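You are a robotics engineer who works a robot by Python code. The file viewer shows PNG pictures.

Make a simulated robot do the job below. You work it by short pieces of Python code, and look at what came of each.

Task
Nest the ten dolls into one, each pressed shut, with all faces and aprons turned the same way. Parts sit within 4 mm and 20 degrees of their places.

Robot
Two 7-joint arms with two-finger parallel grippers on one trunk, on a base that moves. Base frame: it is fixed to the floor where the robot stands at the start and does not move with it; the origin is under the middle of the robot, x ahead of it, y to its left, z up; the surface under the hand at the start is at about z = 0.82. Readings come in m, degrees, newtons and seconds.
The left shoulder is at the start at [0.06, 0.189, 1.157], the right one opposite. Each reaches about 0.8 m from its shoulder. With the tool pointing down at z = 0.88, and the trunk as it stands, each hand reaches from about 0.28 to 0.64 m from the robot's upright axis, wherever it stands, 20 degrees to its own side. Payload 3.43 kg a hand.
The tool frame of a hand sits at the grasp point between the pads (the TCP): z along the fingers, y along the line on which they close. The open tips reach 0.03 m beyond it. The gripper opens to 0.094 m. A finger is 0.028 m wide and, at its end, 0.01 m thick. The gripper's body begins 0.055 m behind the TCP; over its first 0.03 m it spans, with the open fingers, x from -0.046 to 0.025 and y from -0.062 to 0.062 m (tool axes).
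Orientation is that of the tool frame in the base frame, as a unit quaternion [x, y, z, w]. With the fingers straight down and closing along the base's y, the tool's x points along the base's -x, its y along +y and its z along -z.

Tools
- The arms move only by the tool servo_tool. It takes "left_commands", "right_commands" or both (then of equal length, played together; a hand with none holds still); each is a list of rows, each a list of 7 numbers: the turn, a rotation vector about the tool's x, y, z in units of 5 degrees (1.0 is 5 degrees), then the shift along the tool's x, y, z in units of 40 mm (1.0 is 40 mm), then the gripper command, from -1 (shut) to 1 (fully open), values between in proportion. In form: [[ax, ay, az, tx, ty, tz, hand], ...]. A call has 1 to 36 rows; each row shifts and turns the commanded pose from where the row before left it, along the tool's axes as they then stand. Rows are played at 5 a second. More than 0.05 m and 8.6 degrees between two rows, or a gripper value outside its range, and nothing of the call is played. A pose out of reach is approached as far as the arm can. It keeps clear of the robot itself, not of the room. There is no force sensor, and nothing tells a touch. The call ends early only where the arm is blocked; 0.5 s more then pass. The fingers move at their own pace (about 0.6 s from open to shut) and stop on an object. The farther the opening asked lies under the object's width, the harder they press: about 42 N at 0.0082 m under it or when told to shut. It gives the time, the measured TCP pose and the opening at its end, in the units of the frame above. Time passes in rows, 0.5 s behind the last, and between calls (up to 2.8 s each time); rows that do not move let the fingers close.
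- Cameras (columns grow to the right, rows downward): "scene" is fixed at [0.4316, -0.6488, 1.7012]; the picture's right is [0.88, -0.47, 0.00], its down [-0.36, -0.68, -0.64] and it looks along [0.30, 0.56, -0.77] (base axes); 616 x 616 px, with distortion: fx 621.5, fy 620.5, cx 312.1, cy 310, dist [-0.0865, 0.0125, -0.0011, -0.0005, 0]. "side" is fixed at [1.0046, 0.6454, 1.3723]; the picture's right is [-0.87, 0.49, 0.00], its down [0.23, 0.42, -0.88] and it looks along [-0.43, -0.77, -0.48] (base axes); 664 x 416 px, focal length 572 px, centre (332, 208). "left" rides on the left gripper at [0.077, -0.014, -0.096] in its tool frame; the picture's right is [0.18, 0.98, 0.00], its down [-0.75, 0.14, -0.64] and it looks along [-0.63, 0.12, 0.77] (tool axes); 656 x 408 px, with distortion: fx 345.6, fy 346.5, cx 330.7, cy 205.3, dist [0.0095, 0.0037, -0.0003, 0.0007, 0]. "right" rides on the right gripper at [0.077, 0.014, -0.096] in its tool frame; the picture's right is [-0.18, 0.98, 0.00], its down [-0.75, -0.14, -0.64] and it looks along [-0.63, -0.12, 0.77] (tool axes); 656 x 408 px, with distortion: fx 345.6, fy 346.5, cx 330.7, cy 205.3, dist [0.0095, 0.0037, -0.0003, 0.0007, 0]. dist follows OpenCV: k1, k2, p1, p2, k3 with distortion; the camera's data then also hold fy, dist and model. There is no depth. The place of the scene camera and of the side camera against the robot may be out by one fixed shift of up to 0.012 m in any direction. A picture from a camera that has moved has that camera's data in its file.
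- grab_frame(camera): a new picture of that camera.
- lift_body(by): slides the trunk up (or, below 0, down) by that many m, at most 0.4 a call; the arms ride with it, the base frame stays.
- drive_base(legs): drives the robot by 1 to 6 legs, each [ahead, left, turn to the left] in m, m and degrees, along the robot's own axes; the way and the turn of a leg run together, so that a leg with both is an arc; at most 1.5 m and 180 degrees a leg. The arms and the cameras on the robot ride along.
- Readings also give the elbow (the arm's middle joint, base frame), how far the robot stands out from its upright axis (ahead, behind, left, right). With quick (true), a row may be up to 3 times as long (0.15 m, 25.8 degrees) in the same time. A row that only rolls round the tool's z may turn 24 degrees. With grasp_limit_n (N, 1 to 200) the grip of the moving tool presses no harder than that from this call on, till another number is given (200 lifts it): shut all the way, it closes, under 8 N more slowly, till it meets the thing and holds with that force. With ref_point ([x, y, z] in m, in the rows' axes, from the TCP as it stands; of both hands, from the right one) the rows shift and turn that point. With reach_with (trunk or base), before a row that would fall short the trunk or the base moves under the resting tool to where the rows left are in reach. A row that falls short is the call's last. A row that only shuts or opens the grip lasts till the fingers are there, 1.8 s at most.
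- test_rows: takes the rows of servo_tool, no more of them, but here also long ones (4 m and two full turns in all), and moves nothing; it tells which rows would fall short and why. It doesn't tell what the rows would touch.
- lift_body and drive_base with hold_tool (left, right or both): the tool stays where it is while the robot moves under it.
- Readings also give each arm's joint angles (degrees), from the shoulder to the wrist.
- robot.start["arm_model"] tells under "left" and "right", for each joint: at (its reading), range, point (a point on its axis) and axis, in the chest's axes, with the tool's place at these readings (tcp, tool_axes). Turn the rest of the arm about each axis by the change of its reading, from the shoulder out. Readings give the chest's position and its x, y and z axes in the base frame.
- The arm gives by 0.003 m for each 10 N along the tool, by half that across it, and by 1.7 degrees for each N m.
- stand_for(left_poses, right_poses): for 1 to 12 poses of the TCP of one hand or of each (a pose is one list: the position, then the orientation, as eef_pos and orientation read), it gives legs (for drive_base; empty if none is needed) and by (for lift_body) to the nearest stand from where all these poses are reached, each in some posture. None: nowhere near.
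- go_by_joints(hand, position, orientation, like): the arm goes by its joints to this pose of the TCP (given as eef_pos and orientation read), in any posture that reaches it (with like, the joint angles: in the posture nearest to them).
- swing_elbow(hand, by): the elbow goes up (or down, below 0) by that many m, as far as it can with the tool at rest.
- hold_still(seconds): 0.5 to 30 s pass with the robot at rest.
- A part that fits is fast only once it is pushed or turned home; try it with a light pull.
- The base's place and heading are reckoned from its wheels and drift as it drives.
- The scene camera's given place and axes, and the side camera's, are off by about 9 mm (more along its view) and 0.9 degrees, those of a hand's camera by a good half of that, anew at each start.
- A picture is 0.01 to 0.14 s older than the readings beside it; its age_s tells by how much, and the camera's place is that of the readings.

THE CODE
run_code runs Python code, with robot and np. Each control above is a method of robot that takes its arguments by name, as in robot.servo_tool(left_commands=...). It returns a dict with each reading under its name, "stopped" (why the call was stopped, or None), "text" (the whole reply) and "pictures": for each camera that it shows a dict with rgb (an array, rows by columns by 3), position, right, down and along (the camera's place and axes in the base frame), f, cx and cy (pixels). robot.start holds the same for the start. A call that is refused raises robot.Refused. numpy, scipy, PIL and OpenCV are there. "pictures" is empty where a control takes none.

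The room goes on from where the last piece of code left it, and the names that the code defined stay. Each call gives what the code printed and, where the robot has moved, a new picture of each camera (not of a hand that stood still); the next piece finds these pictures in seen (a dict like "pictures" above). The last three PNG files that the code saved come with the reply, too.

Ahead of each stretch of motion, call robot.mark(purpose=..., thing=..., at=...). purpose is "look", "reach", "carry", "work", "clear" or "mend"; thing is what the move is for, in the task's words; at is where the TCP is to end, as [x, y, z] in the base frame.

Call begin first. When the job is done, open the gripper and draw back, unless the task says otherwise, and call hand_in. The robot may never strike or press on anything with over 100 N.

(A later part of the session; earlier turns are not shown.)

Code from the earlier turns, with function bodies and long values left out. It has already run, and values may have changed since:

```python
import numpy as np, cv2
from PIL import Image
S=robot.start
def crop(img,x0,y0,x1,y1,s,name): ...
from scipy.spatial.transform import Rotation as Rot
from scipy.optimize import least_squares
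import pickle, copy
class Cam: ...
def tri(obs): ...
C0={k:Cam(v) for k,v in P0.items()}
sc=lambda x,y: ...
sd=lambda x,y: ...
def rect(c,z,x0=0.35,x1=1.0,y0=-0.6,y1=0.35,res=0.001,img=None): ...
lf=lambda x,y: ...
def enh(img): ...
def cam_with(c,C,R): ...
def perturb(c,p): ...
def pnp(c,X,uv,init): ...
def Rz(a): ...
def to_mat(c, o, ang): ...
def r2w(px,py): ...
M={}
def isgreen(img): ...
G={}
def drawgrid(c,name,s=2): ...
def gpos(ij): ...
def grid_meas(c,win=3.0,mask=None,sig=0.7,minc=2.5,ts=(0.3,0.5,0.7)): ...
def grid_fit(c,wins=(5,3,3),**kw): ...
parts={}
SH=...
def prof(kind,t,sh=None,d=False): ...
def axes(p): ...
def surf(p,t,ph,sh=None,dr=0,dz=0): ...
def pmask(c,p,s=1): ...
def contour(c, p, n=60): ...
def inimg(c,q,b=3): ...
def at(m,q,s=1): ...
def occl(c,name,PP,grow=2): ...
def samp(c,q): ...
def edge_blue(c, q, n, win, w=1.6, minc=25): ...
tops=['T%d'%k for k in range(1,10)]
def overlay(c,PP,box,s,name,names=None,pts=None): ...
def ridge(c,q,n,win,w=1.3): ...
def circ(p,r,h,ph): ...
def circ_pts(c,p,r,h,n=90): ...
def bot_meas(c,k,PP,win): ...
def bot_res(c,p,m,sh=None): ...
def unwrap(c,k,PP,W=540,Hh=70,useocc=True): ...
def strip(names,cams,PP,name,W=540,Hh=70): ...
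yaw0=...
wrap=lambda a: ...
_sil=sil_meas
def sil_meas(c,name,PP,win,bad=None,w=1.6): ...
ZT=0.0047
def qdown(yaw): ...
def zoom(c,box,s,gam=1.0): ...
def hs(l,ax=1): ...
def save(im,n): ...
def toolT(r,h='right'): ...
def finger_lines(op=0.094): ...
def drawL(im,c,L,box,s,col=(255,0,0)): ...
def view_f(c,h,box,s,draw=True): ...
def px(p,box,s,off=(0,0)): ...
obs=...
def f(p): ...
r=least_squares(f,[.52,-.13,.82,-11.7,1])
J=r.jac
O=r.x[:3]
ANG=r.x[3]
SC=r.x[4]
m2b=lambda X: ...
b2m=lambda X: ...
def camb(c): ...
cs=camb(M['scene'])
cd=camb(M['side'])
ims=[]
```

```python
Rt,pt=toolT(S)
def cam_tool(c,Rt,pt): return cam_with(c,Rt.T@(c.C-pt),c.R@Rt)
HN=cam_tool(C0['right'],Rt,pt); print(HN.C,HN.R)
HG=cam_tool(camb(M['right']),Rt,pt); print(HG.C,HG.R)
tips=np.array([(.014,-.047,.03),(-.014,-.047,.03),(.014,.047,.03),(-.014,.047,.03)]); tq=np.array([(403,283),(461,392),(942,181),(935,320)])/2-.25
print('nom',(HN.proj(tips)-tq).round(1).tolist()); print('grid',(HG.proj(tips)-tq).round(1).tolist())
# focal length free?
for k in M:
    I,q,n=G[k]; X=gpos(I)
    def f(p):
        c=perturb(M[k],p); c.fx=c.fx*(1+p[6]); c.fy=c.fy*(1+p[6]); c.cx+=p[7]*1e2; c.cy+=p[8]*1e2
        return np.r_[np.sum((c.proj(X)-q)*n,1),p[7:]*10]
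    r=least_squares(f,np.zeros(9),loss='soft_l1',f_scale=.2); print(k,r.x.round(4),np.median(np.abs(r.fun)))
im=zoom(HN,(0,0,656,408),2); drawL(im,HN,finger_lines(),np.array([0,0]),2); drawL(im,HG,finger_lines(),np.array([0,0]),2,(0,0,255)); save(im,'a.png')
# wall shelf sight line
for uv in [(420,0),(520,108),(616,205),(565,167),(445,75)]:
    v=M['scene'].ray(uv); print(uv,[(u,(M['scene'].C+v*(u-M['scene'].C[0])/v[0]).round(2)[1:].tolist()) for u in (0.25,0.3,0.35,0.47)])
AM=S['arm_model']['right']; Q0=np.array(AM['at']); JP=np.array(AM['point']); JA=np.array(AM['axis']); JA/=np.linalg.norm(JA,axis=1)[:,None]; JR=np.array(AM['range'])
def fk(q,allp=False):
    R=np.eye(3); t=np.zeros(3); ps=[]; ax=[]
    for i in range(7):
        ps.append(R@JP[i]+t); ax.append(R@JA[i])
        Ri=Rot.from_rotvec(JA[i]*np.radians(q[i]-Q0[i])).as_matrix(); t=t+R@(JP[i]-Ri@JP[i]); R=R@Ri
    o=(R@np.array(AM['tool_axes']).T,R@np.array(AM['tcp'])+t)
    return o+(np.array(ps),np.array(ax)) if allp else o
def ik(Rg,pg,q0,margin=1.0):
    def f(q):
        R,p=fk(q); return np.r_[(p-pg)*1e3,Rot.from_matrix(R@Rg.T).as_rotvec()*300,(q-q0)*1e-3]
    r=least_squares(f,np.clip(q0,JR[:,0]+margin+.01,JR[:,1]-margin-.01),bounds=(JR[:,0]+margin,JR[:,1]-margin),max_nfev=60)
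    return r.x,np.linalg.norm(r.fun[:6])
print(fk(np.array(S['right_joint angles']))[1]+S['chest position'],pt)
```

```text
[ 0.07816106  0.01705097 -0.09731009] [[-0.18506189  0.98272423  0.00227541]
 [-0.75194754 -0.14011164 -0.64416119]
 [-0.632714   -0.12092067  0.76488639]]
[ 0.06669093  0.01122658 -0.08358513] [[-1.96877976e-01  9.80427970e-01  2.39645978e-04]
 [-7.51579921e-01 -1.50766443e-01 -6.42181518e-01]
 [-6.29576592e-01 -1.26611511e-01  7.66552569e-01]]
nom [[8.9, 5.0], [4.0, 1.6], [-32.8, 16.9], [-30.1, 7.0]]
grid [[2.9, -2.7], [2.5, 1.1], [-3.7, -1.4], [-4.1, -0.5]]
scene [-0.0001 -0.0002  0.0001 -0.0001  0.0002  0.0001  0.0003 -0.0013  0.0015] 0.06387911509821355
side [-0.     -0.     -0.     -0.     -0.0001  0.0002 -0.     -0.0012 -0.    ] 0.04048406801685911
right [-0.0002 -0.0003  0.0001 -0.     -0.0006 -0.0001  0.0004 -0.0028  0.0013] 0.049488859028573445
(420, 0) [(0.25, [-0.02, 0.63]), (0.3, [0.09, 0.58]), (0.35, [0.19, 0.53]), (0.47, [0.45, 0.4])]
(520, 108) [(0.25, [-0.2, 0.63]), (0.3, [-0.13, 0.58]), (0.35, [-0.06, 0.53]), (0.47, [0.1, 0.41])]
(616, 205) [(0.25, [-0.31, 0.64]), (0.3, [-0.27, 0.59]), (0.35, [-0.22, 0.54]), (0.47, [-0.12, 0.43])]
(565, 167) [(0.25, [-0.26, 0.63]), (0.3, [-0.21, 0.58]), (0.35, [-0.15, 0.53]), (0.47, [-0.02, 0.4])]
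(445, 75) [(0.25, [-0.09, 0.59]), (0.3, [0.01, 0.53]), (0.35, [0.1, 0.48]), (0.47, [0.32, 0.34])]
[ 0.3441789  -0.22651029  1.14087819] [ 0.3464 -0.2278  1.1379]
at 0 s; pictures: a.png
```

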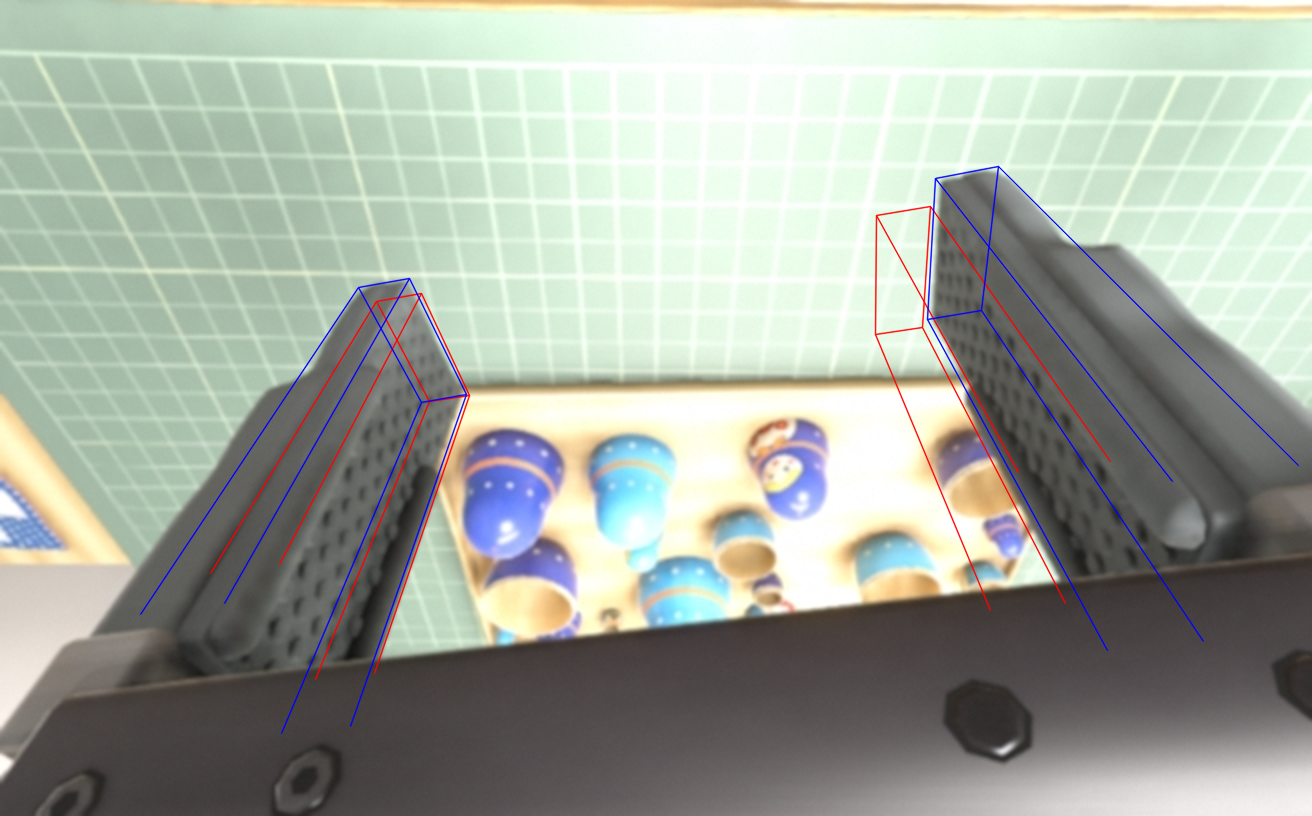

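```python
def Rtool(psi,th):
    a,t=np.radians(psi),np.radians(th); x=np.array([np.cos(t)*np.cos(a),np.cos(t)*np.sin(a),-np.sin(t)]); z=np.array([-np.sin(t)*np.cos(a),-np.sin(t)*np.sin(a),-np.cos(t)])
    return np.stack([x,np.cross(z,x),z],1)
SIG=np.arange(70,200,1.0)
def feas(R,p,sh,extra=0.008):
    W=p-0.205*R[:,2]-sh; rho=np.hypot(*W[:2])+extra; e=np.array([W[0],W[1],0])/np.hypot(*W[:2])
    s=np.radians(SIG); a=rho-0.2726*np.sin(s-0.1286); b=W[2]-0.2726*np.cos(s-0.1286); d2=a*a+b*b
    c=(d2-0.1588**2-0.1624**2)/(2*0.1588*0.1624); el=np.arccos(np.clip(c,-1,1)); q2=np.degrees(np.arctan2(a,b)-np.arctan2(0.1624*np.sin(el),0.1588+0.1624*np.cos(el))); q3=np.degrees(el)-12.28; q4=SIG-q2-q3
    f=np.sin(s)[:,None]*e+np.cos(s)[:,None]*[0,0,1]; dn=np.cos(s)[:,None]*e-np.sin(s)[:,None]*[0,0,1]; q6=np.degrees(np.arccos(f@R[:,2]))
    ok=(c<=1)&(q2>-17)&(q3<94)&(q4>3)&(q4<146)&(q6<54)&(dn@R[:,2]>0.1)
    return ok.any(),np.degrees(np.arctan2(e[1],e[0]))
def box(x0,x1,y0,y1,z0,z1,st=0.004):
    g=np.stack(np.meshgrid(*[np.linspace(a,b,max(2,int(np.ceil((b-a)/st))+1)) for a,b in((x0,x1),(y0,y1),(z0,z1))],indexing='ij'),-1)
    m=np.ones(g.shape[:3],bool); m[1:-1,1:-1,1:-1]=False; return g[m]
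BODY=np.vstack([box(-.046,.025,-.05,.05,-.13,-.055,.008),box(.025,.105,-.014,.04,-.13,-.068,.008)])
def grip_pts(op):
    f=np.vstack([box(-.014,.014,op/2,op/2+.0115,.01,.03),box(-.016,.016,op/2,op/2+.018,-.065,.01,.006)])
    return np.vstack([f,f*[1,-1,1],BODY])
_t=np.linspace(0,1,101)
def clear(Pm,PP,skip=()):
    best=(0.468-Pm[:,0].max(),'wall')
    for k,p in PP.items():
        if k in skip: continue
        rr=np.hypot(Pm[:,0]-p['x'],Pm[:,1]-p['y']); h=Pm[:,2]-p['z']; m=(rr<p['R']+.03)&(h<p['H']+.035)
        if not m.any(): continue
        r=prof(p['kind'],_t)*p['R']; hh=_t*p['H']
        if p['kind']=='B': r=np.r_[r,np.linspace(p['R'],0,15)]; hh=np.r_[hh,np.full(15,p['H']+.005)]
        d=np.sqrt((np.maximum(rr[m,None]-r[None],0))**2+(h[m,None]-hh[None])**2).min()
        if d<best[0]: best=(d,k)
    return best
SPOT=(0.195,0.045)
parts['D10'].update(R=0.0064,H=0.0278,yaw=5); parts['T9']['yaw']=10
FLOOR=0.0035
def cycles():
    PP=copy.deepcopy(parts); out=[]
    def cyc(name,zg,w,places,after):
        p=PP[name]; poses=[((p['x'],p['y'],p['z']+zg),0,0.03)]; y=p['yaw']; d=0
        for (x_,y_,z_,yw,hov) in places:
            d+=float(wrap(yw-y)); y=yw; poses.append(((x_,y_,z_+zg),d,hov))
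        out.append((name,w,poses,copy.deepcopy(PP))); after()
    def mv(n,yw): return lambda:PP[n].update(x=SPOT[0],y=SPOT[1],yaw=yw)
    def top(k):
        T=PP['T%d'%k]; B=PP['B%d'%k]; inner=PP['D10']['H'] if k==9 else parts['T%d'%(k+1)]['H']+parts['B%d'%(k+1)]['H']
        pl=[(B['x'],B['y'],B['z']+B['H'],B['yaw'],inner+FLOOR-B['H']+.008)]
        if k>1: N=PP['B%d'%(k-1)]; pl.append((N['x'],N['y'],N['z']+FLOOR+B['H'],N['yaw'],N['H']+.012))
        cyc('T%d'%k,0.52*T['H'],1.49*T['R'],pl,lambda:(PP.pop('T%d'%k),PP.pop('B%d'%k)))
    cyc('B9',0.007,.0212,[(*SPOT,ZT,80,.03)],mv('B9',80))
    cyc('D10',0.019,.0095,[(*SPOT,ZT+FLOOR,80,.03)],lambda:PP.pop('D10'))
    top(9); top(8)
    cyc('B6',0.018,.0464,[(*SPOT,ZT,-50,.03)],mv('B6',-50))
    for k in range(7,0,-1): top(k)
    return out
def options(cy,sh,ths=(0,4,8,12,16,20,24,-4,-8,-12,-16,-20),step=15,doclear=True):
    name,w,poses,PP=cy; res=[]; gp=grip_pts(min(w+.014,.094))
    for psi in np.arange(-180,180,step):
        for th in sorted(ths,key=abs):
            ok=True; q7=[]
            for i,(tip,d,hov) in enumerate(poses):
                R=Rtool(psi+d,th); p=np.array(tip)-0.03*R[:,2]
                for h in (0,hov):
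                    o,az=feas(R,p+[0,0,h],sh); ok&=o
                if not ok: break
                q7.append(float(wrap(psi+d-az-180)))
            if not ok or max(map(abs,q7))>165: continue
            cl=[]
            if doclear:
                for i,(tip,d,hov) in enumerate(poses):
                    R=Rtool(psi+d,th); p=np.array(tip)-0.03*R[:,2]; cl.append(clear(gp@R.T+p,PP,(name,'B'+name[1:]) if i else (name,)))
            res.append((psi,th,np.round(q7).astype(int).tolist(),[(round(c*1e3),k) for c,k in cl])); break
    return res
CY=cycles()
for vs in (-0.05,-0.02,0.0):
  for hz in (0.42,0.46):
    sh=np.array([-0.20,vs,hz]); print(vs,hz,[(c[0],min([abs(o[1]) for o in options(c,sh,step=30,doclear=False)] or [None])) for c in CY])
```

```text
Traceback (most recent call last):
  File "code16", line 72, in <module>
    CY=cycles()
  File "code16", line 50, in cycles
    top(9); top(8)
    ~~~^^^
  File "code16", line 44, in top
    T=PP['T%d'%k]; B=PP['B%d'%k]; inner=PP['D10']['H'] if k==9 else parts['T%d'%(k+1)]['H']+parts['B%d'%(k+1)]['H']
                                        ~~^^^^^^^
KeyError: 'D10'
at 0 s; pictures: none, as the robot has not moved
```

```python
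def cycles():
    PP=copy.deepcopy(parts); out=[]
    def cyc(name,zg,w,places,after):
        p=PP[name]; poses=[((p['x'],p['y'],p['z']+zg),0,0.03)]; y=p['yaw']; d=0
        for (x_,y_,z_,yw,hov) in places:
            d+=float(wrap(yw-y)); y=yw; poses.append(((x_,y_,z_+zg),d,hov))
        out.append((name,w,poses,copy.deepcopy(PP))); after()
    def mv(n,yw): return lambda:PP[n].update(x=SPOT[0],y=SPOT[1],yaw=yw)
    def top(k):
        T=PP['T%d'%k]; B=PP['B%d'%k]; inner=parts['D10']['H'] if k==9 else parts['T%d'%(k+1)]['H']+parts['B%d'%(k+1)]['H']
        pl=[(B['x'],B['y'],B['z']+B['H'],B['yaw'],inner+FLOOR-B['H']+.008)]
        if k>1: N=PP['B%d'%(k-1)]; pl.append((N['x'],N['y'],N['z']+FLOOR+B['H'],N['yaw'],N['H']+.012))
        cyc('T%d'%k,0.52*T['H'],1.49*T['R'],pl,lambda:(PP.pop('T%d'%k),PP.pop('B%d'%k)))
    cyc('B9',0.007,.0212,[(*SPOT,ZT,80,.03)],mv('B9',80))
    cyc('D10',0.019,.0095,[(*SPOT,ZT+FLOOR,80,.03)],lambda:PP.pop('D10'))
    top(9); top(8)
    cyc('B6',0.018,.0464,[(*SPOT,ZT,-50,.03)],mv('B6',-50))
    for k in range(7,0,-1): top(k)
    return out
CY=cycles()
for vs in (-0.05,-0.02,0.0):
  for hz in (0.42,0.46):
    sh=np.array([-0.20,vs,hz]); print(vs,hz,[(c[0],min([abs(o[1]) for o in options(c,sh,step=30,doclear=False)] or [None])) for c in CY])
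sh=np.array([-0.20,-0.03,0.45])
for c in CY:
    print(c[0],[round(p[1]) for p in c[2]])
    for o in options(c,sh): 
        if abs(o[1])<=20: print('   ',o)
```

```text
(13, 'B3'), (15, 'B5')])
    (np.int64(15), -20, [-142, 143, -55], [(17, 'wall'), (17, 'B3'), (14, 'B5')])
    (np.int64(120), 20, [-47, -115, 50], [(0, 'T1'), (10, 'B3'), (14, 'B5')])
    (np.int64(135), 16, [-30, -99, 64], [(0, 'T1'), (9, 'B3'), (15, 'B5')])
    (np.int64(150), 16, [-13, -84, 80], [(13, 'B2'), (11, 'B3'), (15, 'B5')])
    (np.int64(165), 16, [4, -68, 95], [(23, 'B2'), (12, 'B3'), (15, 'B5')])
T5 [0, -85, -194]
    (np.int64(-180), 8, [-2, -87, 145], [(19, 'T1'), (29, 'T1'), (21, 'B4')])
    (np.int64(-165), 8, [14, -71, 159], [(24, 'T1'), (35, 'T1'), (21, 'B4')])
    (np.int64(-120), 12, [62, -25, -160], [(16, 'T1'), (186, 'wall'), (20, 'B4')])
    (np.int64(-60), -12, [113, 34, -90], [(24, 'T1'), (22, 'T1'), (20, 'B4')])
    (np.int64(-45), -8, [130, 49, -78], [(21, 'T1'), (25, 'T1'), (21, 'B4')])
    (np.int64(-30), -8, [146, 64, -63], [(11, 'wall'), (28, 'T1'), (21, 'B4')])
    (np.int64(-15), -8, [162, 78, -49], [(6, 'wall'), (27, 'T1'), (21, 'B4')])
    (np.int64(15), -20, [-165, 102, -19], [(10, 'T1'), (35, 'T4'), (19, 'B4')])
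    (np.int64(30), -8, [-150, 124, -7], [(-2, 'wall'), (46, 'T4'), (21, 'B4')])
    (np.int64(45), -8, [-135, 140, 7], [(4, 'wall'), (153, 'wall'), (21, 'B4')])
    (np.int64(60), -12, [-118, 155, 20], [(21, 'wall'), (151, 'wall'), (20, 'B4')])
    (np.int64(120), 12, [-67, -146, 90], [(24, 'T1'), (22, 'T1'), (20, 'B4')])
    (np.int64(135), 8, [-50, -131, 102], [(21, 'T1'), (25, 'T1'), (21, 'B4')])
    (np.int64(150), 8, [-34, -116, 117], [(22, 'T1'), (28, 'T1'), (21, 'B4')])
    (np.int64(165), 8, [-18, -102, 131], [(20, 'T1'), (27, 'T1'), (21, 'B4')])
T4 [0, 116, 88]
    (np.int64(-180), 0, [-1, 93, 75], [(276, 'wall'), (263, 'wall'), (28, 'B3')])
    (np.int64(-165), 0, [14, 108, 90], [(265, 'wall'), (242, 'wall'), (28, 'B3')])
    (np.int64(-150), 0, [29, 123, 105], [(257, 'wall'), (227, 'wall'), (28, 'B3')])
    (np.int64(-135), 0, [44, 138, 120], [(254, 'wall'), (218, 'wall'), (28, 'B3')])
    (np.int64(-120), 0, [59, 153, 135], [(256, 'wall'), (216, 'wall'), (28, 'B3')])
    (np.int64(-105), -16, [64, 165, 145], [(251, 'wall'), (242, 'wall'), (25, 'B3')])
    (np.int64(-60), -4, [117, -146, -165], [(261, 'wall'), (234, 'wall'), (27, 'B3')])
    (np.int64(-45), 0, [134, -132, -150], [(238, 'wall'), (250, 'wall'), (28, 'B3')])
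    (np.int64(-30), 0, [149, -117, -135], [(224, 'wall'), (270, 'wall'), (28, 'B3')])
    (np.int64(-15), 0, [164, -102, -120], [(217, 'wall'), (264, 'wall'), (28, 'B3')])
    (np.int64(15), -8, [-165, -68, -87], [(224, 'wall'), (240, 'wall'), (26, 'B3')])
    (np.int64(30), 0, [-151, -57, -75], [(211, 'wall'), (256, 'wall'), (28, 'B3')])
    (np.int64(45), 0, [-136, -42, -60], [(220, 'wall'), (262, 'wall'), (28, 'B3')])
    (np.int64(60), 0, [-121, -27, -45], [(235, 'wall'), (273, 'wall'), (28, 'B3')])
    (np.int64(75), 0, [-106, -12, -30], [(256, 'wall'), (267, 'wall'), (28, 'B3')])
    (np.int64(90), 0, [-91, 3, -15], [(272, 'wall'), (259, 'wall'), (28, 'B3')])
    (np.int64(105), 0, [-76, 18, 0], [(262, 'wall'), (254, 'wall'), (28, 'B3')])
    (np.int64(120), 0, [-61, 33, 15], [(256, 'wall'), (255, 'wall'), (28, 'B3')])
    (np.int64(135), 0, [-46, 48, 30], [(254, 'wall'), (260, 'wall'), (28, 'B3')])
    (np.int64(150), 0, [-31, 63, 45], [(257, 'wall'), (269, 'wall'), (28, 'B3')])
    (np.int64(165), 0, [-16, 78, 60], [(265, 'wall'), (268, 'wall'), (28, 'B3')])
T3 [0, -37, -37]
    (np.int64(-180), 0, [17, -50, -14], [(14, 'T2'), (133, 'wall'), (118, 'wall')])
    (np.int64(-165), 0, [32, -35, 1], [(12, 'T2'), (138, 'wall'), (123, 'wall')])
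    (np.int64(-150), 0, [47, -20, 16], [(15, 'T2'), (148, 'wall'), (133, 'wall')])
    (np.int64(-135), 0, [62, -5, 31], [(24, 'T2'), (147, 'wall'), (132, 'wall')])
    (np.int64(-120), 0, [77, 10, 46], [(37, 'T2'), (138, 'wall'), (123, 'wall')])
    (np.int64(-105), 0, [92, 25, 61], [(240, 'wall'), (133, 'wall'), (118, 'wall')])
    (np.int64(-90), 0, [107, 40, 76], [(249, 'wall'), (132, 'wall'), (59, 'T2')])
    (np.int64(-75), 0, [122, 55, 91], [(245, 'wall'), (136, 'wall'), (48, 'T2')])
    (np.int64(-60), 0, [137, 70, 106], [(37, 'T2'), (144, 'wall'), (47, 'T2')])
    (np.int64(-45), 0, [152, 85, 121], [(25, 'T2'), (146, 'wall'), (48, 'T2')])
    (np.int64(-30), -16, [165, 92, 130], [(20, 'T2'), (148, 'wall'), (29, 'B2')])
    (np.int64(0), -8, [-161, 126, 165], [(14, 'T2'), (119, 'wall'), (104, 'wall')])
    (np.int64(30), 0, [-133, 160, -164], [(15, 'T2'), (94, 'wall'), (79, 'wall')])
    (np.int64(75), 0, [-88, -155, -119], [(234, 'wall'), (92, 'wall'), (77, 'wall')])
    (np.int64(90), 0, [-73, -140, -104], [(249, 'wall'), (104, 'wall'), (59, 'T2')])
    (np.int64(105), 0, [-58, -125, -89], [(240, 'wall'), (123, 'wall'), (48, 'T2')])
    (np.int64(120), 0, [-43, -110, -74], [(37, 'T2'), (146, 'wall'), (47, 'T2')])
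    (np.int64(135), 0, [-28, -95, -59], [(25, 'T2'), (144, 'wall'), (48, 'T2')])
    (np.int64(150), 0, [-13, -80, -44], [(15, 'T2'), (136, 'wall'), (47, 'T2')])
    (np.int64(165), 0, [2, -65, -29], [(12, 'T2'), (132, 'wall'), (56, 'T2')])
T2 [0, -55, -180]
    (np.int64(-180), 0, [30, -32, 133], [(254, 'wall'), (117, 'wall'), (209, 'wall')])
    (np.int64(-165), 0, [45, -17, 148], [(242, 'wall'), (117, 'wall'), (202, 'wall')])
    (np.int64(-150), 0, [60, -2, 163], [(235, 'wall'), (122, 'wall'), (203, 'wall')])
    (np.int64(-105), 0, [105, 43, -152], [(20, 'B2'), (124, 'wall'), (249, 'wall')])
    (np.int64(-90), 0, [120, 58, -137], [(22, 'B2'), (118, 'wall'), (259, 'wall')])
    (np.int64(-75), 0, [135, 73, -122], [(20, 'B2'), (117, 'wall'), (254, 'wall')])
    (np.int64(-60), 0, [150, 88, -107], [(22, 'B2'), (120, 'wall'), (248, 'wall')])
    (np.int64(-45), 0, [165, 103, -92], [(29, 'B2'), (127, 'wall'), (246, 'wall')])
    (np.int64(0), 0, [-150, 148, -47], [(195, 'wall'), (113, 'wall'), (268, 'wall')])
    (np.int64(15), 0, [-135, 163, -32], [(188, 'wall'), (95, 'wall'), (256, 'wall')])
    (np.int64(60), 0, [-90, -152, 13], [(25, 'B2'), (76, 'wall'), (248, 'wall')])
    (np.int64(75), 0, [-75, -137, 28], [(20, 'B2'), (72, 'wall'), (254, 'wall')])
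    (np.int64(90), 0, [-60, -122, 43], [(22, 'B2'), (76, 'wall'), (259, 'wall')])
    (np.int64(105), 0, [-45, -107, 58], [(20, 'B2'), (86, 'wall'), (257, 'wall')])
    (np.int64(120), 0, [-30, -92, 73], [(22, 'B2'), (104, 'wall'), (249, 'wall')])
    (np.int64(135), 0, [-15, -77, 88], [(29, 'B2'), (127, 'wall'), (229, 'wall')])
    (np.int64(150), 0, [0, -62, 103], [(235, 'wall'), (129, 'wall'), (216, 'wall')])
    (np.int64(165), 0, [15, -47, 118], [(242, 'wall'), (122, 'wall'), (209, 'wall')])
T1 [0, -178]
    (np.int64(-180), 0, [7, 135], [(98, 'wall'), (208, 'wall')])
    (np.int64(-165), 0, [22, 150], [(87, 'wall'), (202, 'wall')])
    (np.int64(-150), 0, [37, 165], [(80, 'wall'), (204, 'wall')])
    (np.int64(-120), -4, [66, -165], [(73, 'wall'), (233, 'wall')])
    (np.int64(-105), 0, [82, -150], [(84, 'wall'), (252, 'wall')])
    (np.int64(-90), 0, [97, -135], [(87, 'wall'), (256, 'wall')])
    (np.int64(-75), 0, [112, -120], [(84, 'wall'), (253, 'wall')])
    (np.int64(-60), 0, [127, -105], [(80, 'wall'), (247, 'wall')])
    (np.int64(-45), 0, [142, -90], [(60, 'wall'), (246, 'wall')])
    (np.int64(-30), 0, [157, -75], [(47, 'wall'), (250, 'wall')])
    (np.int64(15), 0, [-158, -30], [(33, 'wall'), (255, 'wall')])
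    (np.int64(30), 0, [-143, -15], [(34, 'wall'), (249, 'wall')])
    (np.int64(45), 0, [-128, 0], [(42, 'wall'), (246, 'wall')])
    (np.int64(60), 0, [-113, 15], [(57, 'wall'), (249, 'wall')])
    (np.int64(75), 0, [-98, 30], [(79, 'wall'), (254, 'wall')])
    (np.int64(90), 0, [-83, 45], [(87, 'wall'), (256, 'wall')])
    (np.int64(105), 0, [-68, 60], [(84, 'wall'), (254, 'wall')])
    (np.int64(120), 0, [-53, 75], [(78, 'wall'), (246, 'wall')])
    (np.int64(135), 0, [-38, 90], [(77, 'wall'), (227, 'wall')])
    (np.int64(150), 0, [-23, 105], [(80, 'wall'), (215, 'wall')])
    (np.int64(165), 0, [-8, 120], [(87, 'wall'), (209, 'wall')])
at 0 s; pictures: none, as the robot has not moved
```

```python
for vs in (-0.06,-0.03,0.0):
  for hz in (0.42,0.46):
    sh=np.array([-0.20,vs,hz]); print(vs,hz,' '.join('%s:%s'%(c[0],min([abs(o[1]) for o in options(c,sh,step=30,doclear=False)] or [None])) for c in CY))
sh=np.array([-0.20,-0.03,0.45])
for c in CY[:7]:
    print(c[0],[round(p[1]) for p in c[2]])
    for o in options(c,sh): 
        if abs(o[1])<=24 and (abs(o[0])>=90): print('  ',int(o[0]),o[1],o[2],' '.join('%d%s'%(a,b[:3]) for a,b in [(a,'/'+b) for a,b in o[3]]))
```

```text
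-0.06 0.42 B9:8 D10:20 T9:20 T8:0 B6:8 T7:0 T6:12 T5:8 T4:0 T3:0 T2:None T1:8
-0.06 0.46 B9:12 D10:24 T9:None T8:0 B6:12 T7:0 T6:16 T5:8 T4:0 T3:0 T2:4 T1:4
-0.03 0.42 B9:8 D10:16 T9:24 T8:0 B6:8 T7:0 T6:12 T5:4 T4:0 T3:0 T2:None T1:4
-0.03 0.46 B9:12 D10:20 T9:None T8:0 B6:8 T7:0 T6:16 T5:8 T4:0 T3:0 T2:0 T1:0
0.0 0.42 B9:12 D10:12 T9:None T8:0 B6:8 T7:0 T6:16 T5:4 T4:0 T3:4 T2:4 T1:0
0.0 0.46 B9:16 D10:16 T9:None T8:0 B6:8 T7:0 T6:20 T5:8 T4:0 T3:0 T2:0 T1:0
B9 [0, -84]
   -180 12 [15, -102] 1/T1 6/B3
   -165 12 [31, -87] 2/T6 10/B3
   -150 16 [48, -74] 0/T6 10/B3
   -135 24 [67, -62] 0/T6 12/B3
   120 16 [-51, -158] 0/T1 16/B3
   135 12 [-34, -144] 0/T1 14/B3
   150 12 [-18, -130] 0/T1 6/B3
   165 12 [-2, -116] 1/T1 3/B3
D10 [0, 75]
   -180 20 [-22, 75] 1/B6 3/B9
   -165 20 [-4, 91] 2/B6 3/B9
   -150 20 [13, 105] 3/B6 3/B9
   -135 20 [30, 119] 8/B6 3/B9
   165 24 [-40, 61] 5/B6 2/B9
T9 [0, 70, 64]
T8 [0, 126, -18]
   -180 0 [-25, 125, -40] 22/B3 8/T5 10/B7
   -165 0 [-10, 140, -25] 24/B3 11/T5 10/B7
   -150 0 [5, 155, -10] 19/B7 7/T1 10/B7
   -105 0 [50, -160, 35] 9/B7 8/T1 10/B7
   -90 0 [65, -145, 50] 10/B7 6/T1 10/B7
   90 0 [-115, 35, -130] 10/B7 6/T1 10/B7
   105 0 [-100, 50, -115] 9/B7 10/T1 10/B7
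   120 0 [-85, 65, -100] 8/B7 9/T5 10/B7
   135 0 [-70, 80, -85] 12/B7 9/T5 10/B7
   150 0 [-55, 95, -70] 20/B7 11/T5 10/B7
   165 0 [-40, 110, -55] 23/B3 11/T5 10/B7
B6 [0, 103]
   -180 8 [-15, 97] 31/B7 0/B3
   -165 8 [0, 112] 21/B7 0/B3
   -150 8 [16, 126] 17/B7 0/B3
   -135 12 [33, 142] 21/B7 0/B3
   -120 12 [49, 155] 19/B3 1/B3
   135 20 [-67, 57] 8/B3 13/B4
   150 12 [-48, 69] 13/B3 11/B3
   165 8 [-31, 82] 25/B3 0/B3
T7 [0, 35, 55]
   -180 0 [14, 13, 44] 20/B2 29/B3 15/B6
   -165 0 [29, 28, 59] 21/B5 106/wa 15/B6
   -150 0 [44, 43, 74] 19/B5 109/wa 12/B3
   -135 0 [59, 58, 89] 17/T3 116/wa 12/B3
   -120 0 [74, 73, 104] 11/T3 122/wa 14/B3
   -105 0 [89, 88, 119] 9/T3 30/B3 12/B3
   -90 0 [104, 103, 134] 12/T1 24/B3 11/B3
   90 0 [-76, -77, -46] 12/T1 24/B3 11/B3
   105 0 [-61, -62, -31] 11/T3 22/B3 15/B3
   120 0 [-46, -47, -16] 9/T3 23/B3 15/B6
   135 0 [-31, -32, -1] 12/T1 24/B3 15/B6
   150 0 [-16, -17, 14] 13/T1 22/B3 15/B6
   165 0 [-1, -2, 29] 17/T1 24/B3 15/B6
T6 [0, -34, 99]
   -180 16 [21, -52, 110] 30/B2 13/B3 15/B5
   -165 20 [38, -37, 125] 25/B2 17/B3 14/B5
   120 20 [-47, -115, 50] 0/T1 10/B3 14/B5
   135 16 [-30, -99, 64] 0/T1 9/B3 15/B5
   150 16 [-13, -84, 80] 13/B2 11/B3 15/B5
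   165 16 [4, -68, 95] 23/B2 12/B3 15/B5
at 0 s; pictures: none, as the robot has not moved
```

```python
THS=(0,3,6,9,12,15,18,-3,-6,-9,-12,-15,-18)
for vs in (-0.08,-0.05,-0.02):
  for hz in (0.34,0.38):
    sh=np.array([-0.195,vs,hz]); print(vs,hz,' '.join('%s:%s'%(c[0],min([abs(o[1]) for o in options(c,sh,THS,step=30,doclear=False)] or [None])) for c in CY))
sh=np.array([-0.195,-0.05,0.34])
for c in [CY[i] for i in (0,1,2,4,6)]:
    print(c[0],[round(p[1]) for p in c[2]])
    for o in options(c,sh,THS,step=10): 
        if min(a for a,b in o[3][:1])>0: print('  ',int(o[0]),o[1],o[2],' '.join('%d/%s'%(a,b[:3]) for a,b in o[3]))
```

```text
-0.08 0.34 B9:6 D10:15 T9:15 T8:3 B6:9 T7:3 T6:9 T5:6 T4:0 T3:3 T2:None T1:15
-0.08 0.38 B9:6 D10:15 T9:15 T8:3 B6:9 T7:3 T6:9 T5:6 T4:0 T3:0 T2:None T1:12
-0.05 0.34 B9:6 D10:12 T9:15 T8:3 B6:6 T7:3 T6:9 T5:6 T4:0 T3:3 T2:None T1:12
-0.05 0.38 B9:6 D10:15 T9:18 T8:0 B6:6 T7:0 T6:9 T5:6 T4:0 T3:0 T2:None T1:6
-0.02 0.34 B9:6 D10:12 T9:18 T8:0 B6:6 T7:0 T6:12 T5:6 T4:0 T3:6 T2:None T1:9
-0.02 0.38 B9:6 D10:12 T9:None T8:0 B6:6 T7:0 T6:12 T5:6 T4:0 T3:3 T2:None T1:3
B9 [0, -84]
   -180 6 [12, -101] 2/T6 6/B3
   -170 6 [23, -91] 2/T6 9/B3
   -160 6 [33, -81] 1/T6 11/B3
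   -60 -9 [129, 20] 2/T1 22/B4
   -50 -9 [139, 30] 2/T1 19/B3
   -40 -6 [151, 40] 5/T1 16/B3
   -30 -6 [161, 50] 2/T1 11/B3
   120 9 [-51, -160] 1/T1 22/B4
   130 9 [-41, -150] 1/T1 19/B3
   140 6 [-29, -140] 5/T1 16/B3
   150 6 [-19, -130] 3/T6 11/B3
   160 6 [-9, -121] 1/T6 7/B3
D10 [0, 75]
   -180 15 [-23, 69] 1/B6 3/B9
   -170 12 [-12, 78] 1/B6 3/B9
   -160 12 [-1, 88] 1/B6 3/B9
   -150 12 [10, 98] 4/B6 3/B9
   -140 15 [21, 110] 8/B6 3/B9
   -130 15 [32, 119] 11/B6 3/B9
   -120 18 [44, 129] 12/B6 3/B9
   -20 -18 [134, -131] 6/B6 3/B9
   -10 -15 [146, -121] 4/B6 3/B9
   0 -15 [157, -111] 1/B6 3/B9
   50 -15 [-148, -61] 5/wal 3/B9
   60 -18 [-136, -51] 12/B6 3/B9
   160 18 [-46, 49] 6/B6 3/B9
   170 15 [-34, 59] 4/B6 3/B9
T9 [0, 70, 64]
   -180 15 [23, 64, 67] 2/T6 19/B3 4/B8
   -170 18 [35, 76, 79] 4/T6 16/B3 4/B8
   -40 -15 [159, -161, -157] 6/T6 25/B4 4/B8
   130 18 [-33, 8, 13] 9/T6 23/B4 4/B8
   140 15 [-21, 19, 23] 6/T6 25/B4 4/B8
   150 15 [-10, 31, 35] 1/T6 25/B4 4/B8
B6 [0, 103]
   -180 6 [-17, 93] 33/B7 0/B3
   -170 6 [-7, 103] 24/B7 0/B3
   -160 6 [3, 113] 20/B7 0/B3
   -150 6 [14, 122] 18/B7 0/B3
   -140 9 [25, 133] 19/B7 0/B3
   -130 9 [35, 143] 22/B7 0/B3
   -120 9 [46, 152] 21/B3 4/B3
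   -110 12 [57, 162] 13/B3 9/B3
   -40 -12 [119, -125] 10/B3 13/B4
   -30 -9 [131, -116] 15/B3 10/B3
   -20 -9 [141, -106] 19/wal 3/B3
   -10 -9 [152, -95] 17/wal 0/B3
   0 -6 [163, -87] 12/wal 0/B3
   30 -18 [-165, -52] 16/B7 0/B3
   40 -9 [-155, -47] 13/wal 0/B3
   50 -9 [-145, -37] 19/wal 0/B3
   60 -9 [-134, -28] 21/B3 4/B3
   70 -12 [-123, -18] 13/B3 9/B3
   80 -15 [-111, -9] 9/B3 14/B4
   140 12 [-61, 55] 10/B3 13/B4
   150 9 [-49, 64] 15/B3 10/B3
   160 9 [-39, 74] 21/B3 3/B3
   170 9 [-28, 85] 28/B3 0/B3
T6 [0, -34, 99]
   -180 9 [18, -52, 104] 58/wal 11/B3 17/B5
   -170 12 [29, -42, 115] 39/B2 14/B3 16/B5
   -160 12 [40, -31, 124] 29/B2 18/B3 16/B5
   -70 -18 [121, 54, -146] 10/B2 12/B3 15/B5
   -60 -15 [132, 64, -135] 7/B2 9/B3 15/B5
   -50 -12 [144, 76, -126] 8/B2 8/B3 16/B5
   -40 -9 [155, 87, -117] 12/B2 10/B3 17/B5
   -30 -18 [165, 92, -102] 12/B2 11/B3 15/B5
   0 -9 [-162, 128, -76] 2/wal 11/B3 17/B5
   10 -12 [-151, 138, -65] 2/wal 14/B3 16/B5
   120 15 [-48, -116, 45] 2/T1 9/B3 15/B5
   130 12 [-36, -104, 54] 8/B2 8/B3 16/B5
   140 9 [-25, -93, 63] 12/B2 10/B3 17/B5
   150 9 [-14, -83, 74] 17/B2 12/B3 17/B5
   160 9 [-3, -73, 84] 24/B2 12/B3 17/B5
   170 9 [7, -62, 94] 30/B2 11/B3 17/B5
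at 0 s; pictures: none, as the robot has not moved
```

```python
def leg_to(cur,tgt):
    th=np.radians(tgt[2]-cur[2]); d=Rz(-cur[2])[:2,:2]@(np.array(tgt[:2])-cur[:2])
    V=np.array([[np.sin(th),-(1-np.cos(th))],[1-np.cos(th),np.sin(th)]])/th if abs(th)>1e-6 else np.eye(2)
    a=np.linalg.solve(V,d); return [float(a[0]),float(a[1]),float(np.degrees(th))]
cur=np.array(S['robot x, y, heading']); t=m2b([-0.44,-0.109,0]); tgt=[t[0],t[1],90+ANG]
leg=leg_to(cur,tgt); print(tgt,leg)
robot.mark(purpose='reach',thing='smallest doll bottom',at=m2b([0.369,-0.168,0.09]).tolist())
r=robot.drive_base(legs=[leg]); print(r['text']); LAST=r; print(r['pictures'].keys())
```

```text
[np.float64(0.0724230996393821), np.float64(-0.15305101566091872), np.float64(77.87216580619747)] [-0.045347400114817735, -0.17755846179854926, 77.77216580619748]
time: 3.8
left_eef_pos: [0.0468, 0.2583, 1.0906]
left_orientation: [-0.634, 0.774, -0.001, -0.001]
left_opening: 0.0941
left_joint angles: [-14.0, 9.4, 14.3, 106.6, 0.0, 49.8, 14.0]
left_elbow: [-0.0496, 0.0503, 1.445]
right_eef_pos: [0.3614, 0.1394, 1.1384]
right_orientation: [-0.633, 0.774, 0.001, 0.0]
right_opening: 0.094
right_joint angles: [7.6, -0.1, 4.3, 120.7, 0.0, 55.1, -7.6]
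right_elbow: [0.2817, -0.0895, 1.4723]
trunk travel left (down, up): [-0.729, 0.261]
robot x, y, heading: [0.0718, -0.1535, 78.7]
stands out: [0.45, 0.258, 0.268, 0.289]
chest position: [0.0711, -0.1542, 1.1562]
chest axes: [[0.197, 0.9804, -0.001], [-0.9804, 0.197, 0.0], [0.0002, 0.0009, 1.0]]
dict_keys([])
at 4 s; pictures: scene, right, left, side
```

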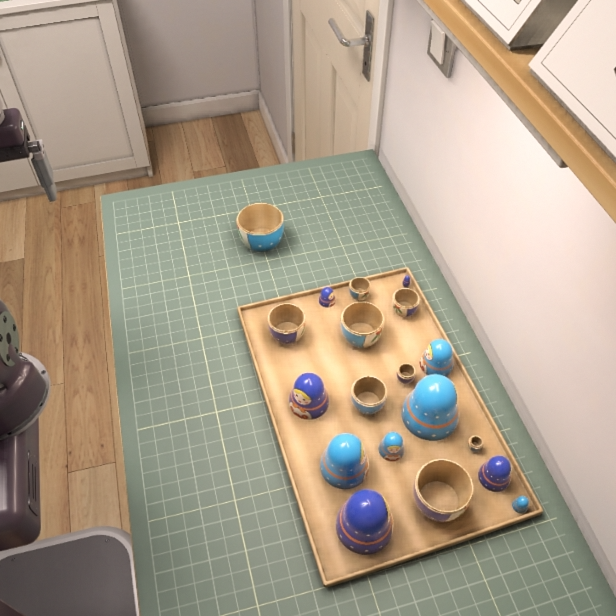

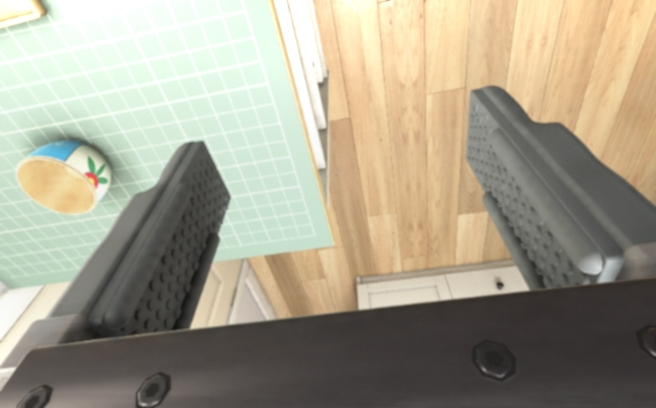

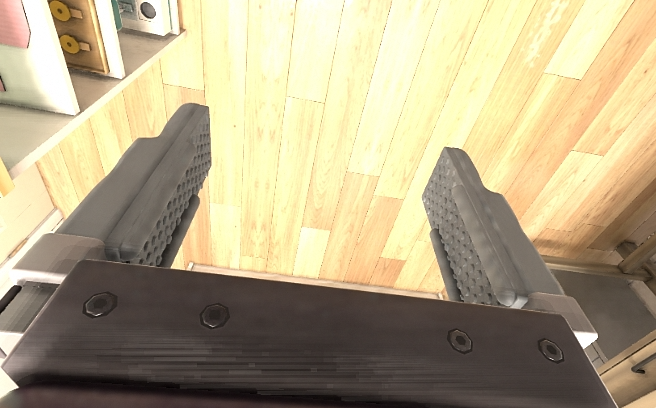

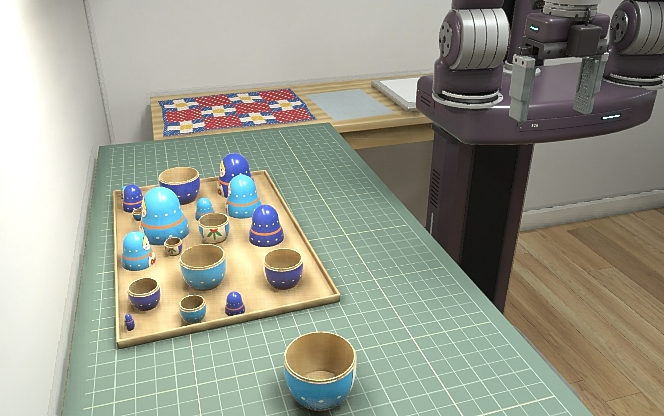

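```python
def fingermask(op,c=None,grow=0.004):
    c=c or HG; m=np.zeros((408,656),np.uint8)
    for s in (1,-1):
        for (x0,x1,y0,y1,z0,z1) in [(-.015-grow/2,.015+grow/2,op/2-grow/2,op/2+.012+grow/2,-.05,.03+grow/2),(-.017-grow/2,.017+grow/2,op/2-grow/2,op/2+.017+grow/2,-.06,.011+grow/2)]:
            P=np.array([[x,s*y,z] for x in(x0,x1) for y in(y0,y1) for z in(z0,z1)]); v=(P-c.C)@c.R.T
            q=np.stack([c.fx*v[:,0]/v[:,2]+c.cx,c.fy*v[:,1]/v[:,2]+c.cy],1)
            cv2.fillConvexPoly(m,cv2.convexHull(q.round().astype(np.int32)),1)
    cv2.fillConvexPoly(m,np.array([[0,348],[656,273],[656,408],[0,408]],np.int32),1)
    return m>0
def handcam(pic,r,HE=None):
    HE=HE or HG; Rt,pt=toolT(r); c=Cam(pic)
    return cam_with(c,b2m(pt+Rt@HE.C),HE.R@Rt.T@Rz(ANG))
c=handcam(seen['right'],LAST); drawgrid(c,'a.png')
print(cam_tool(Cam(seen['right']),*toolT(LAST)).C)
c2,g,e=grid_fit(c,wins=(7,6,5,4,3),sig=1.0,mask=~fingermask(.094)); print(e,len(g[0]),(c2.C-c.C).round(4),np.degrees(Rot.from_matrix(c2.R.T@c.R).as_rotvec()).round(2))
drawgrid(c2,'b.png')
save(hs([zoom(c2,(250,0,380,260),4),zoom(Cam(seen['left']),(0,0,230,210),4)]),'c.png')
```

```text
[ 0.07402618  0.01513339 -0.0961705 ]
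0.0392715354261267 676 [ 0.0017 -0.0006  0.0002] [-0.17  0.07 -0.16]
at 4 s; pictures: a.png, b.png, c.png
```

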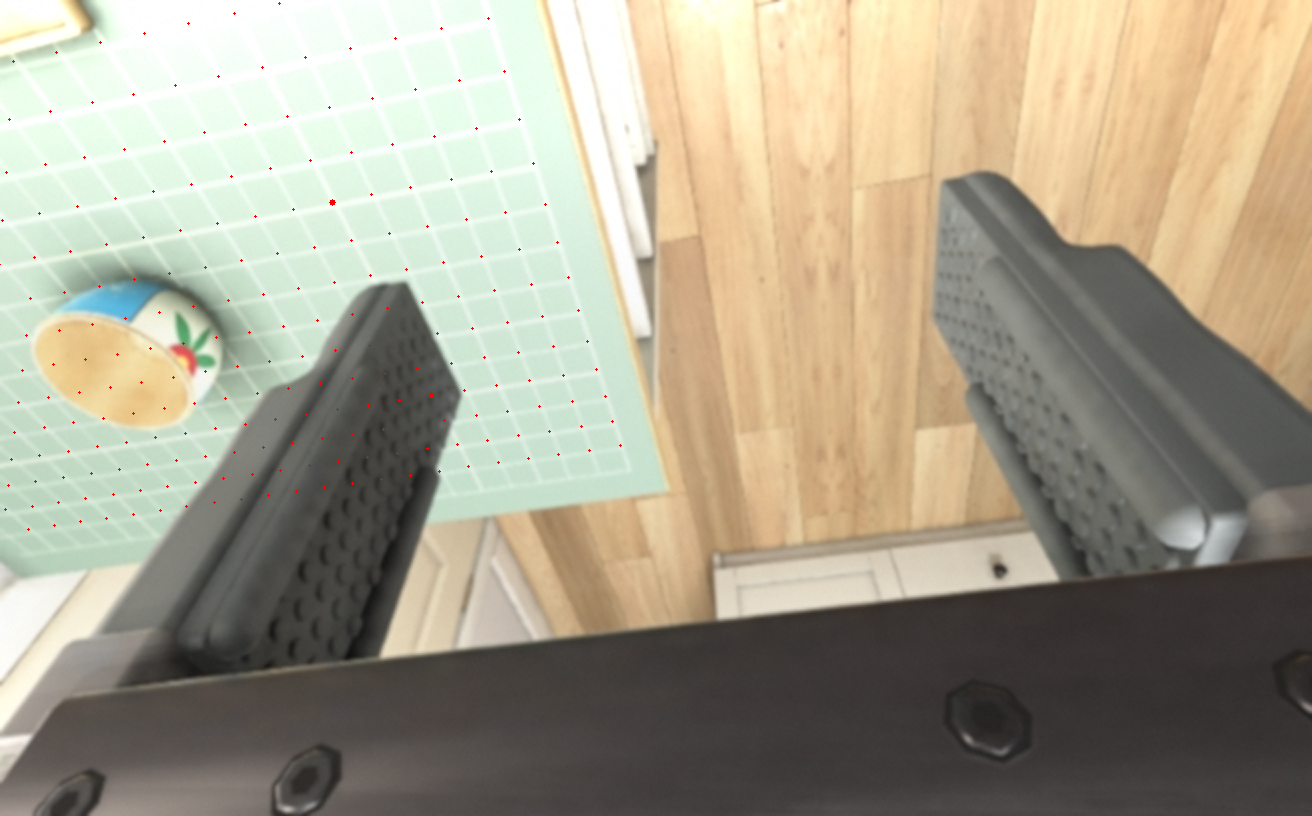

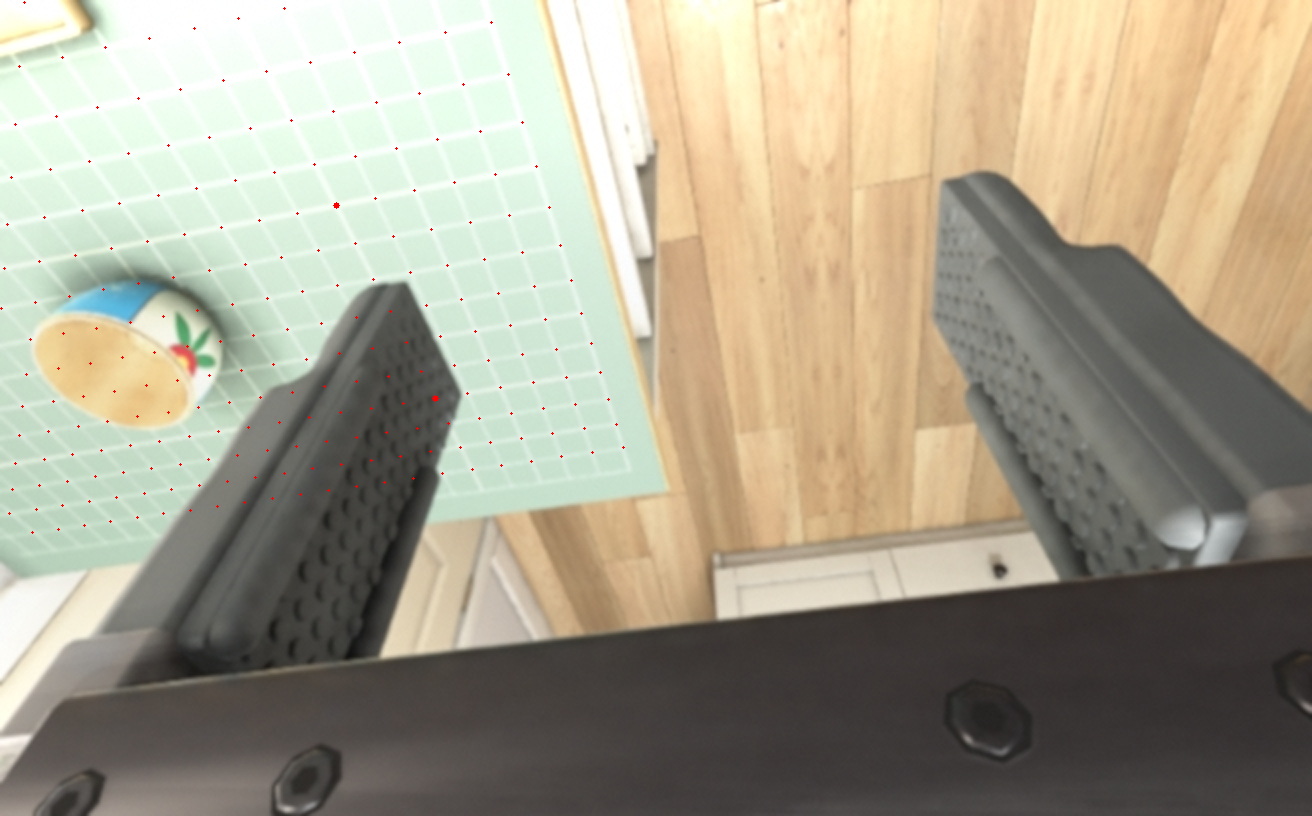

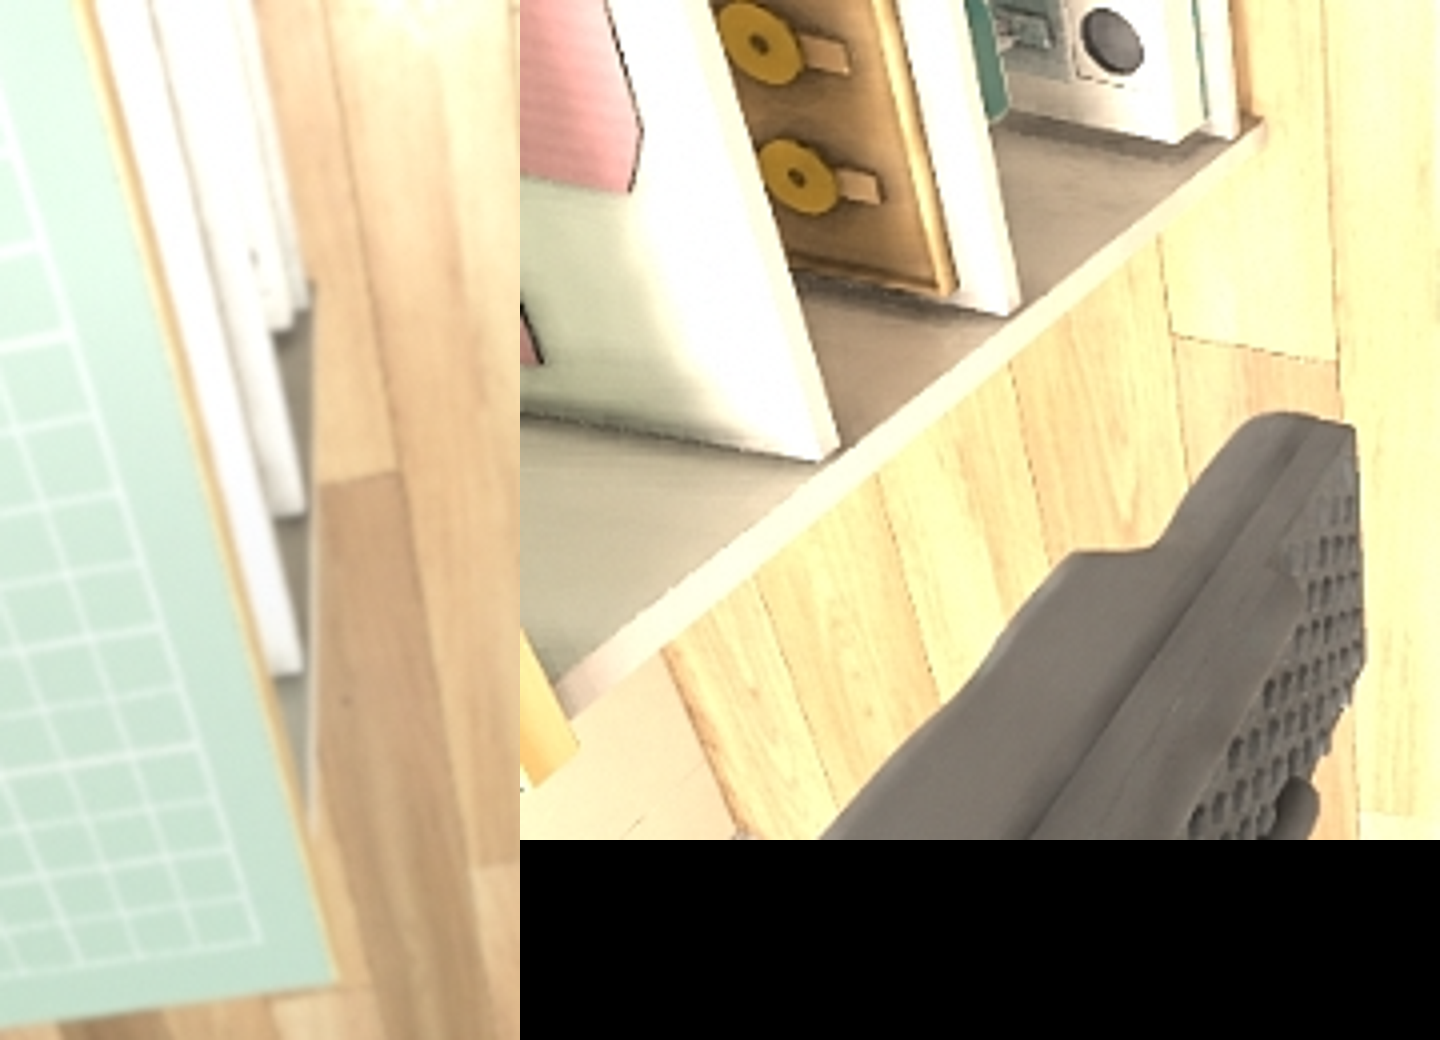

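```python
HV=[(M['right'],S,G['right'],0),(c2,LAST,g,1)]
print('foot',c2.onz((329,70.5),-0.82).round(3),'edge',c2.onz((333,245),0).round(3),c2.onz((269.5,0),0).round(3),'bottom board',c2.onz((313,0),-0.80).round(3))
Ms=cam_with(M['scene'],M['scene'].C,M['scene'].R); Ms.img=seen['scene']['rgb']
print('axis',b2m([0.0718,-0.1535,0]).round(3))
im=rect(Ms,0.243-0.82,x0=-0.6,x1=-0.05,y0=-0.3,y1=0.35,res=0.0007)
for u in (-0.152,-0.2,-0.23,-0.25,-0.3): y=int((-0.05-u)/0.0007); cv2.line(im,(0,y),(900,y),(255,0,0),1); cv2.putText(im,str(u),(2,y-2),0,.5,(255,255,255))
save(im,'a.png'); crop(seen['side']['rgb'],480,0,664,150,6,'b.png'); crop(seen['scene']['rgb'],0,90,100,220,7,'c.png')
```

```text
foot [-0.146  0.575 -0.82 ] edge [-0.152  0.588  0.   ] [-0.154  0.224  0.   ] bottom board [-0.14   0.355 -0.8  ]
axis [-0.441 -0.11  -0.82 ]
at 4 s; pictures: a.png, b.png, c.png
```

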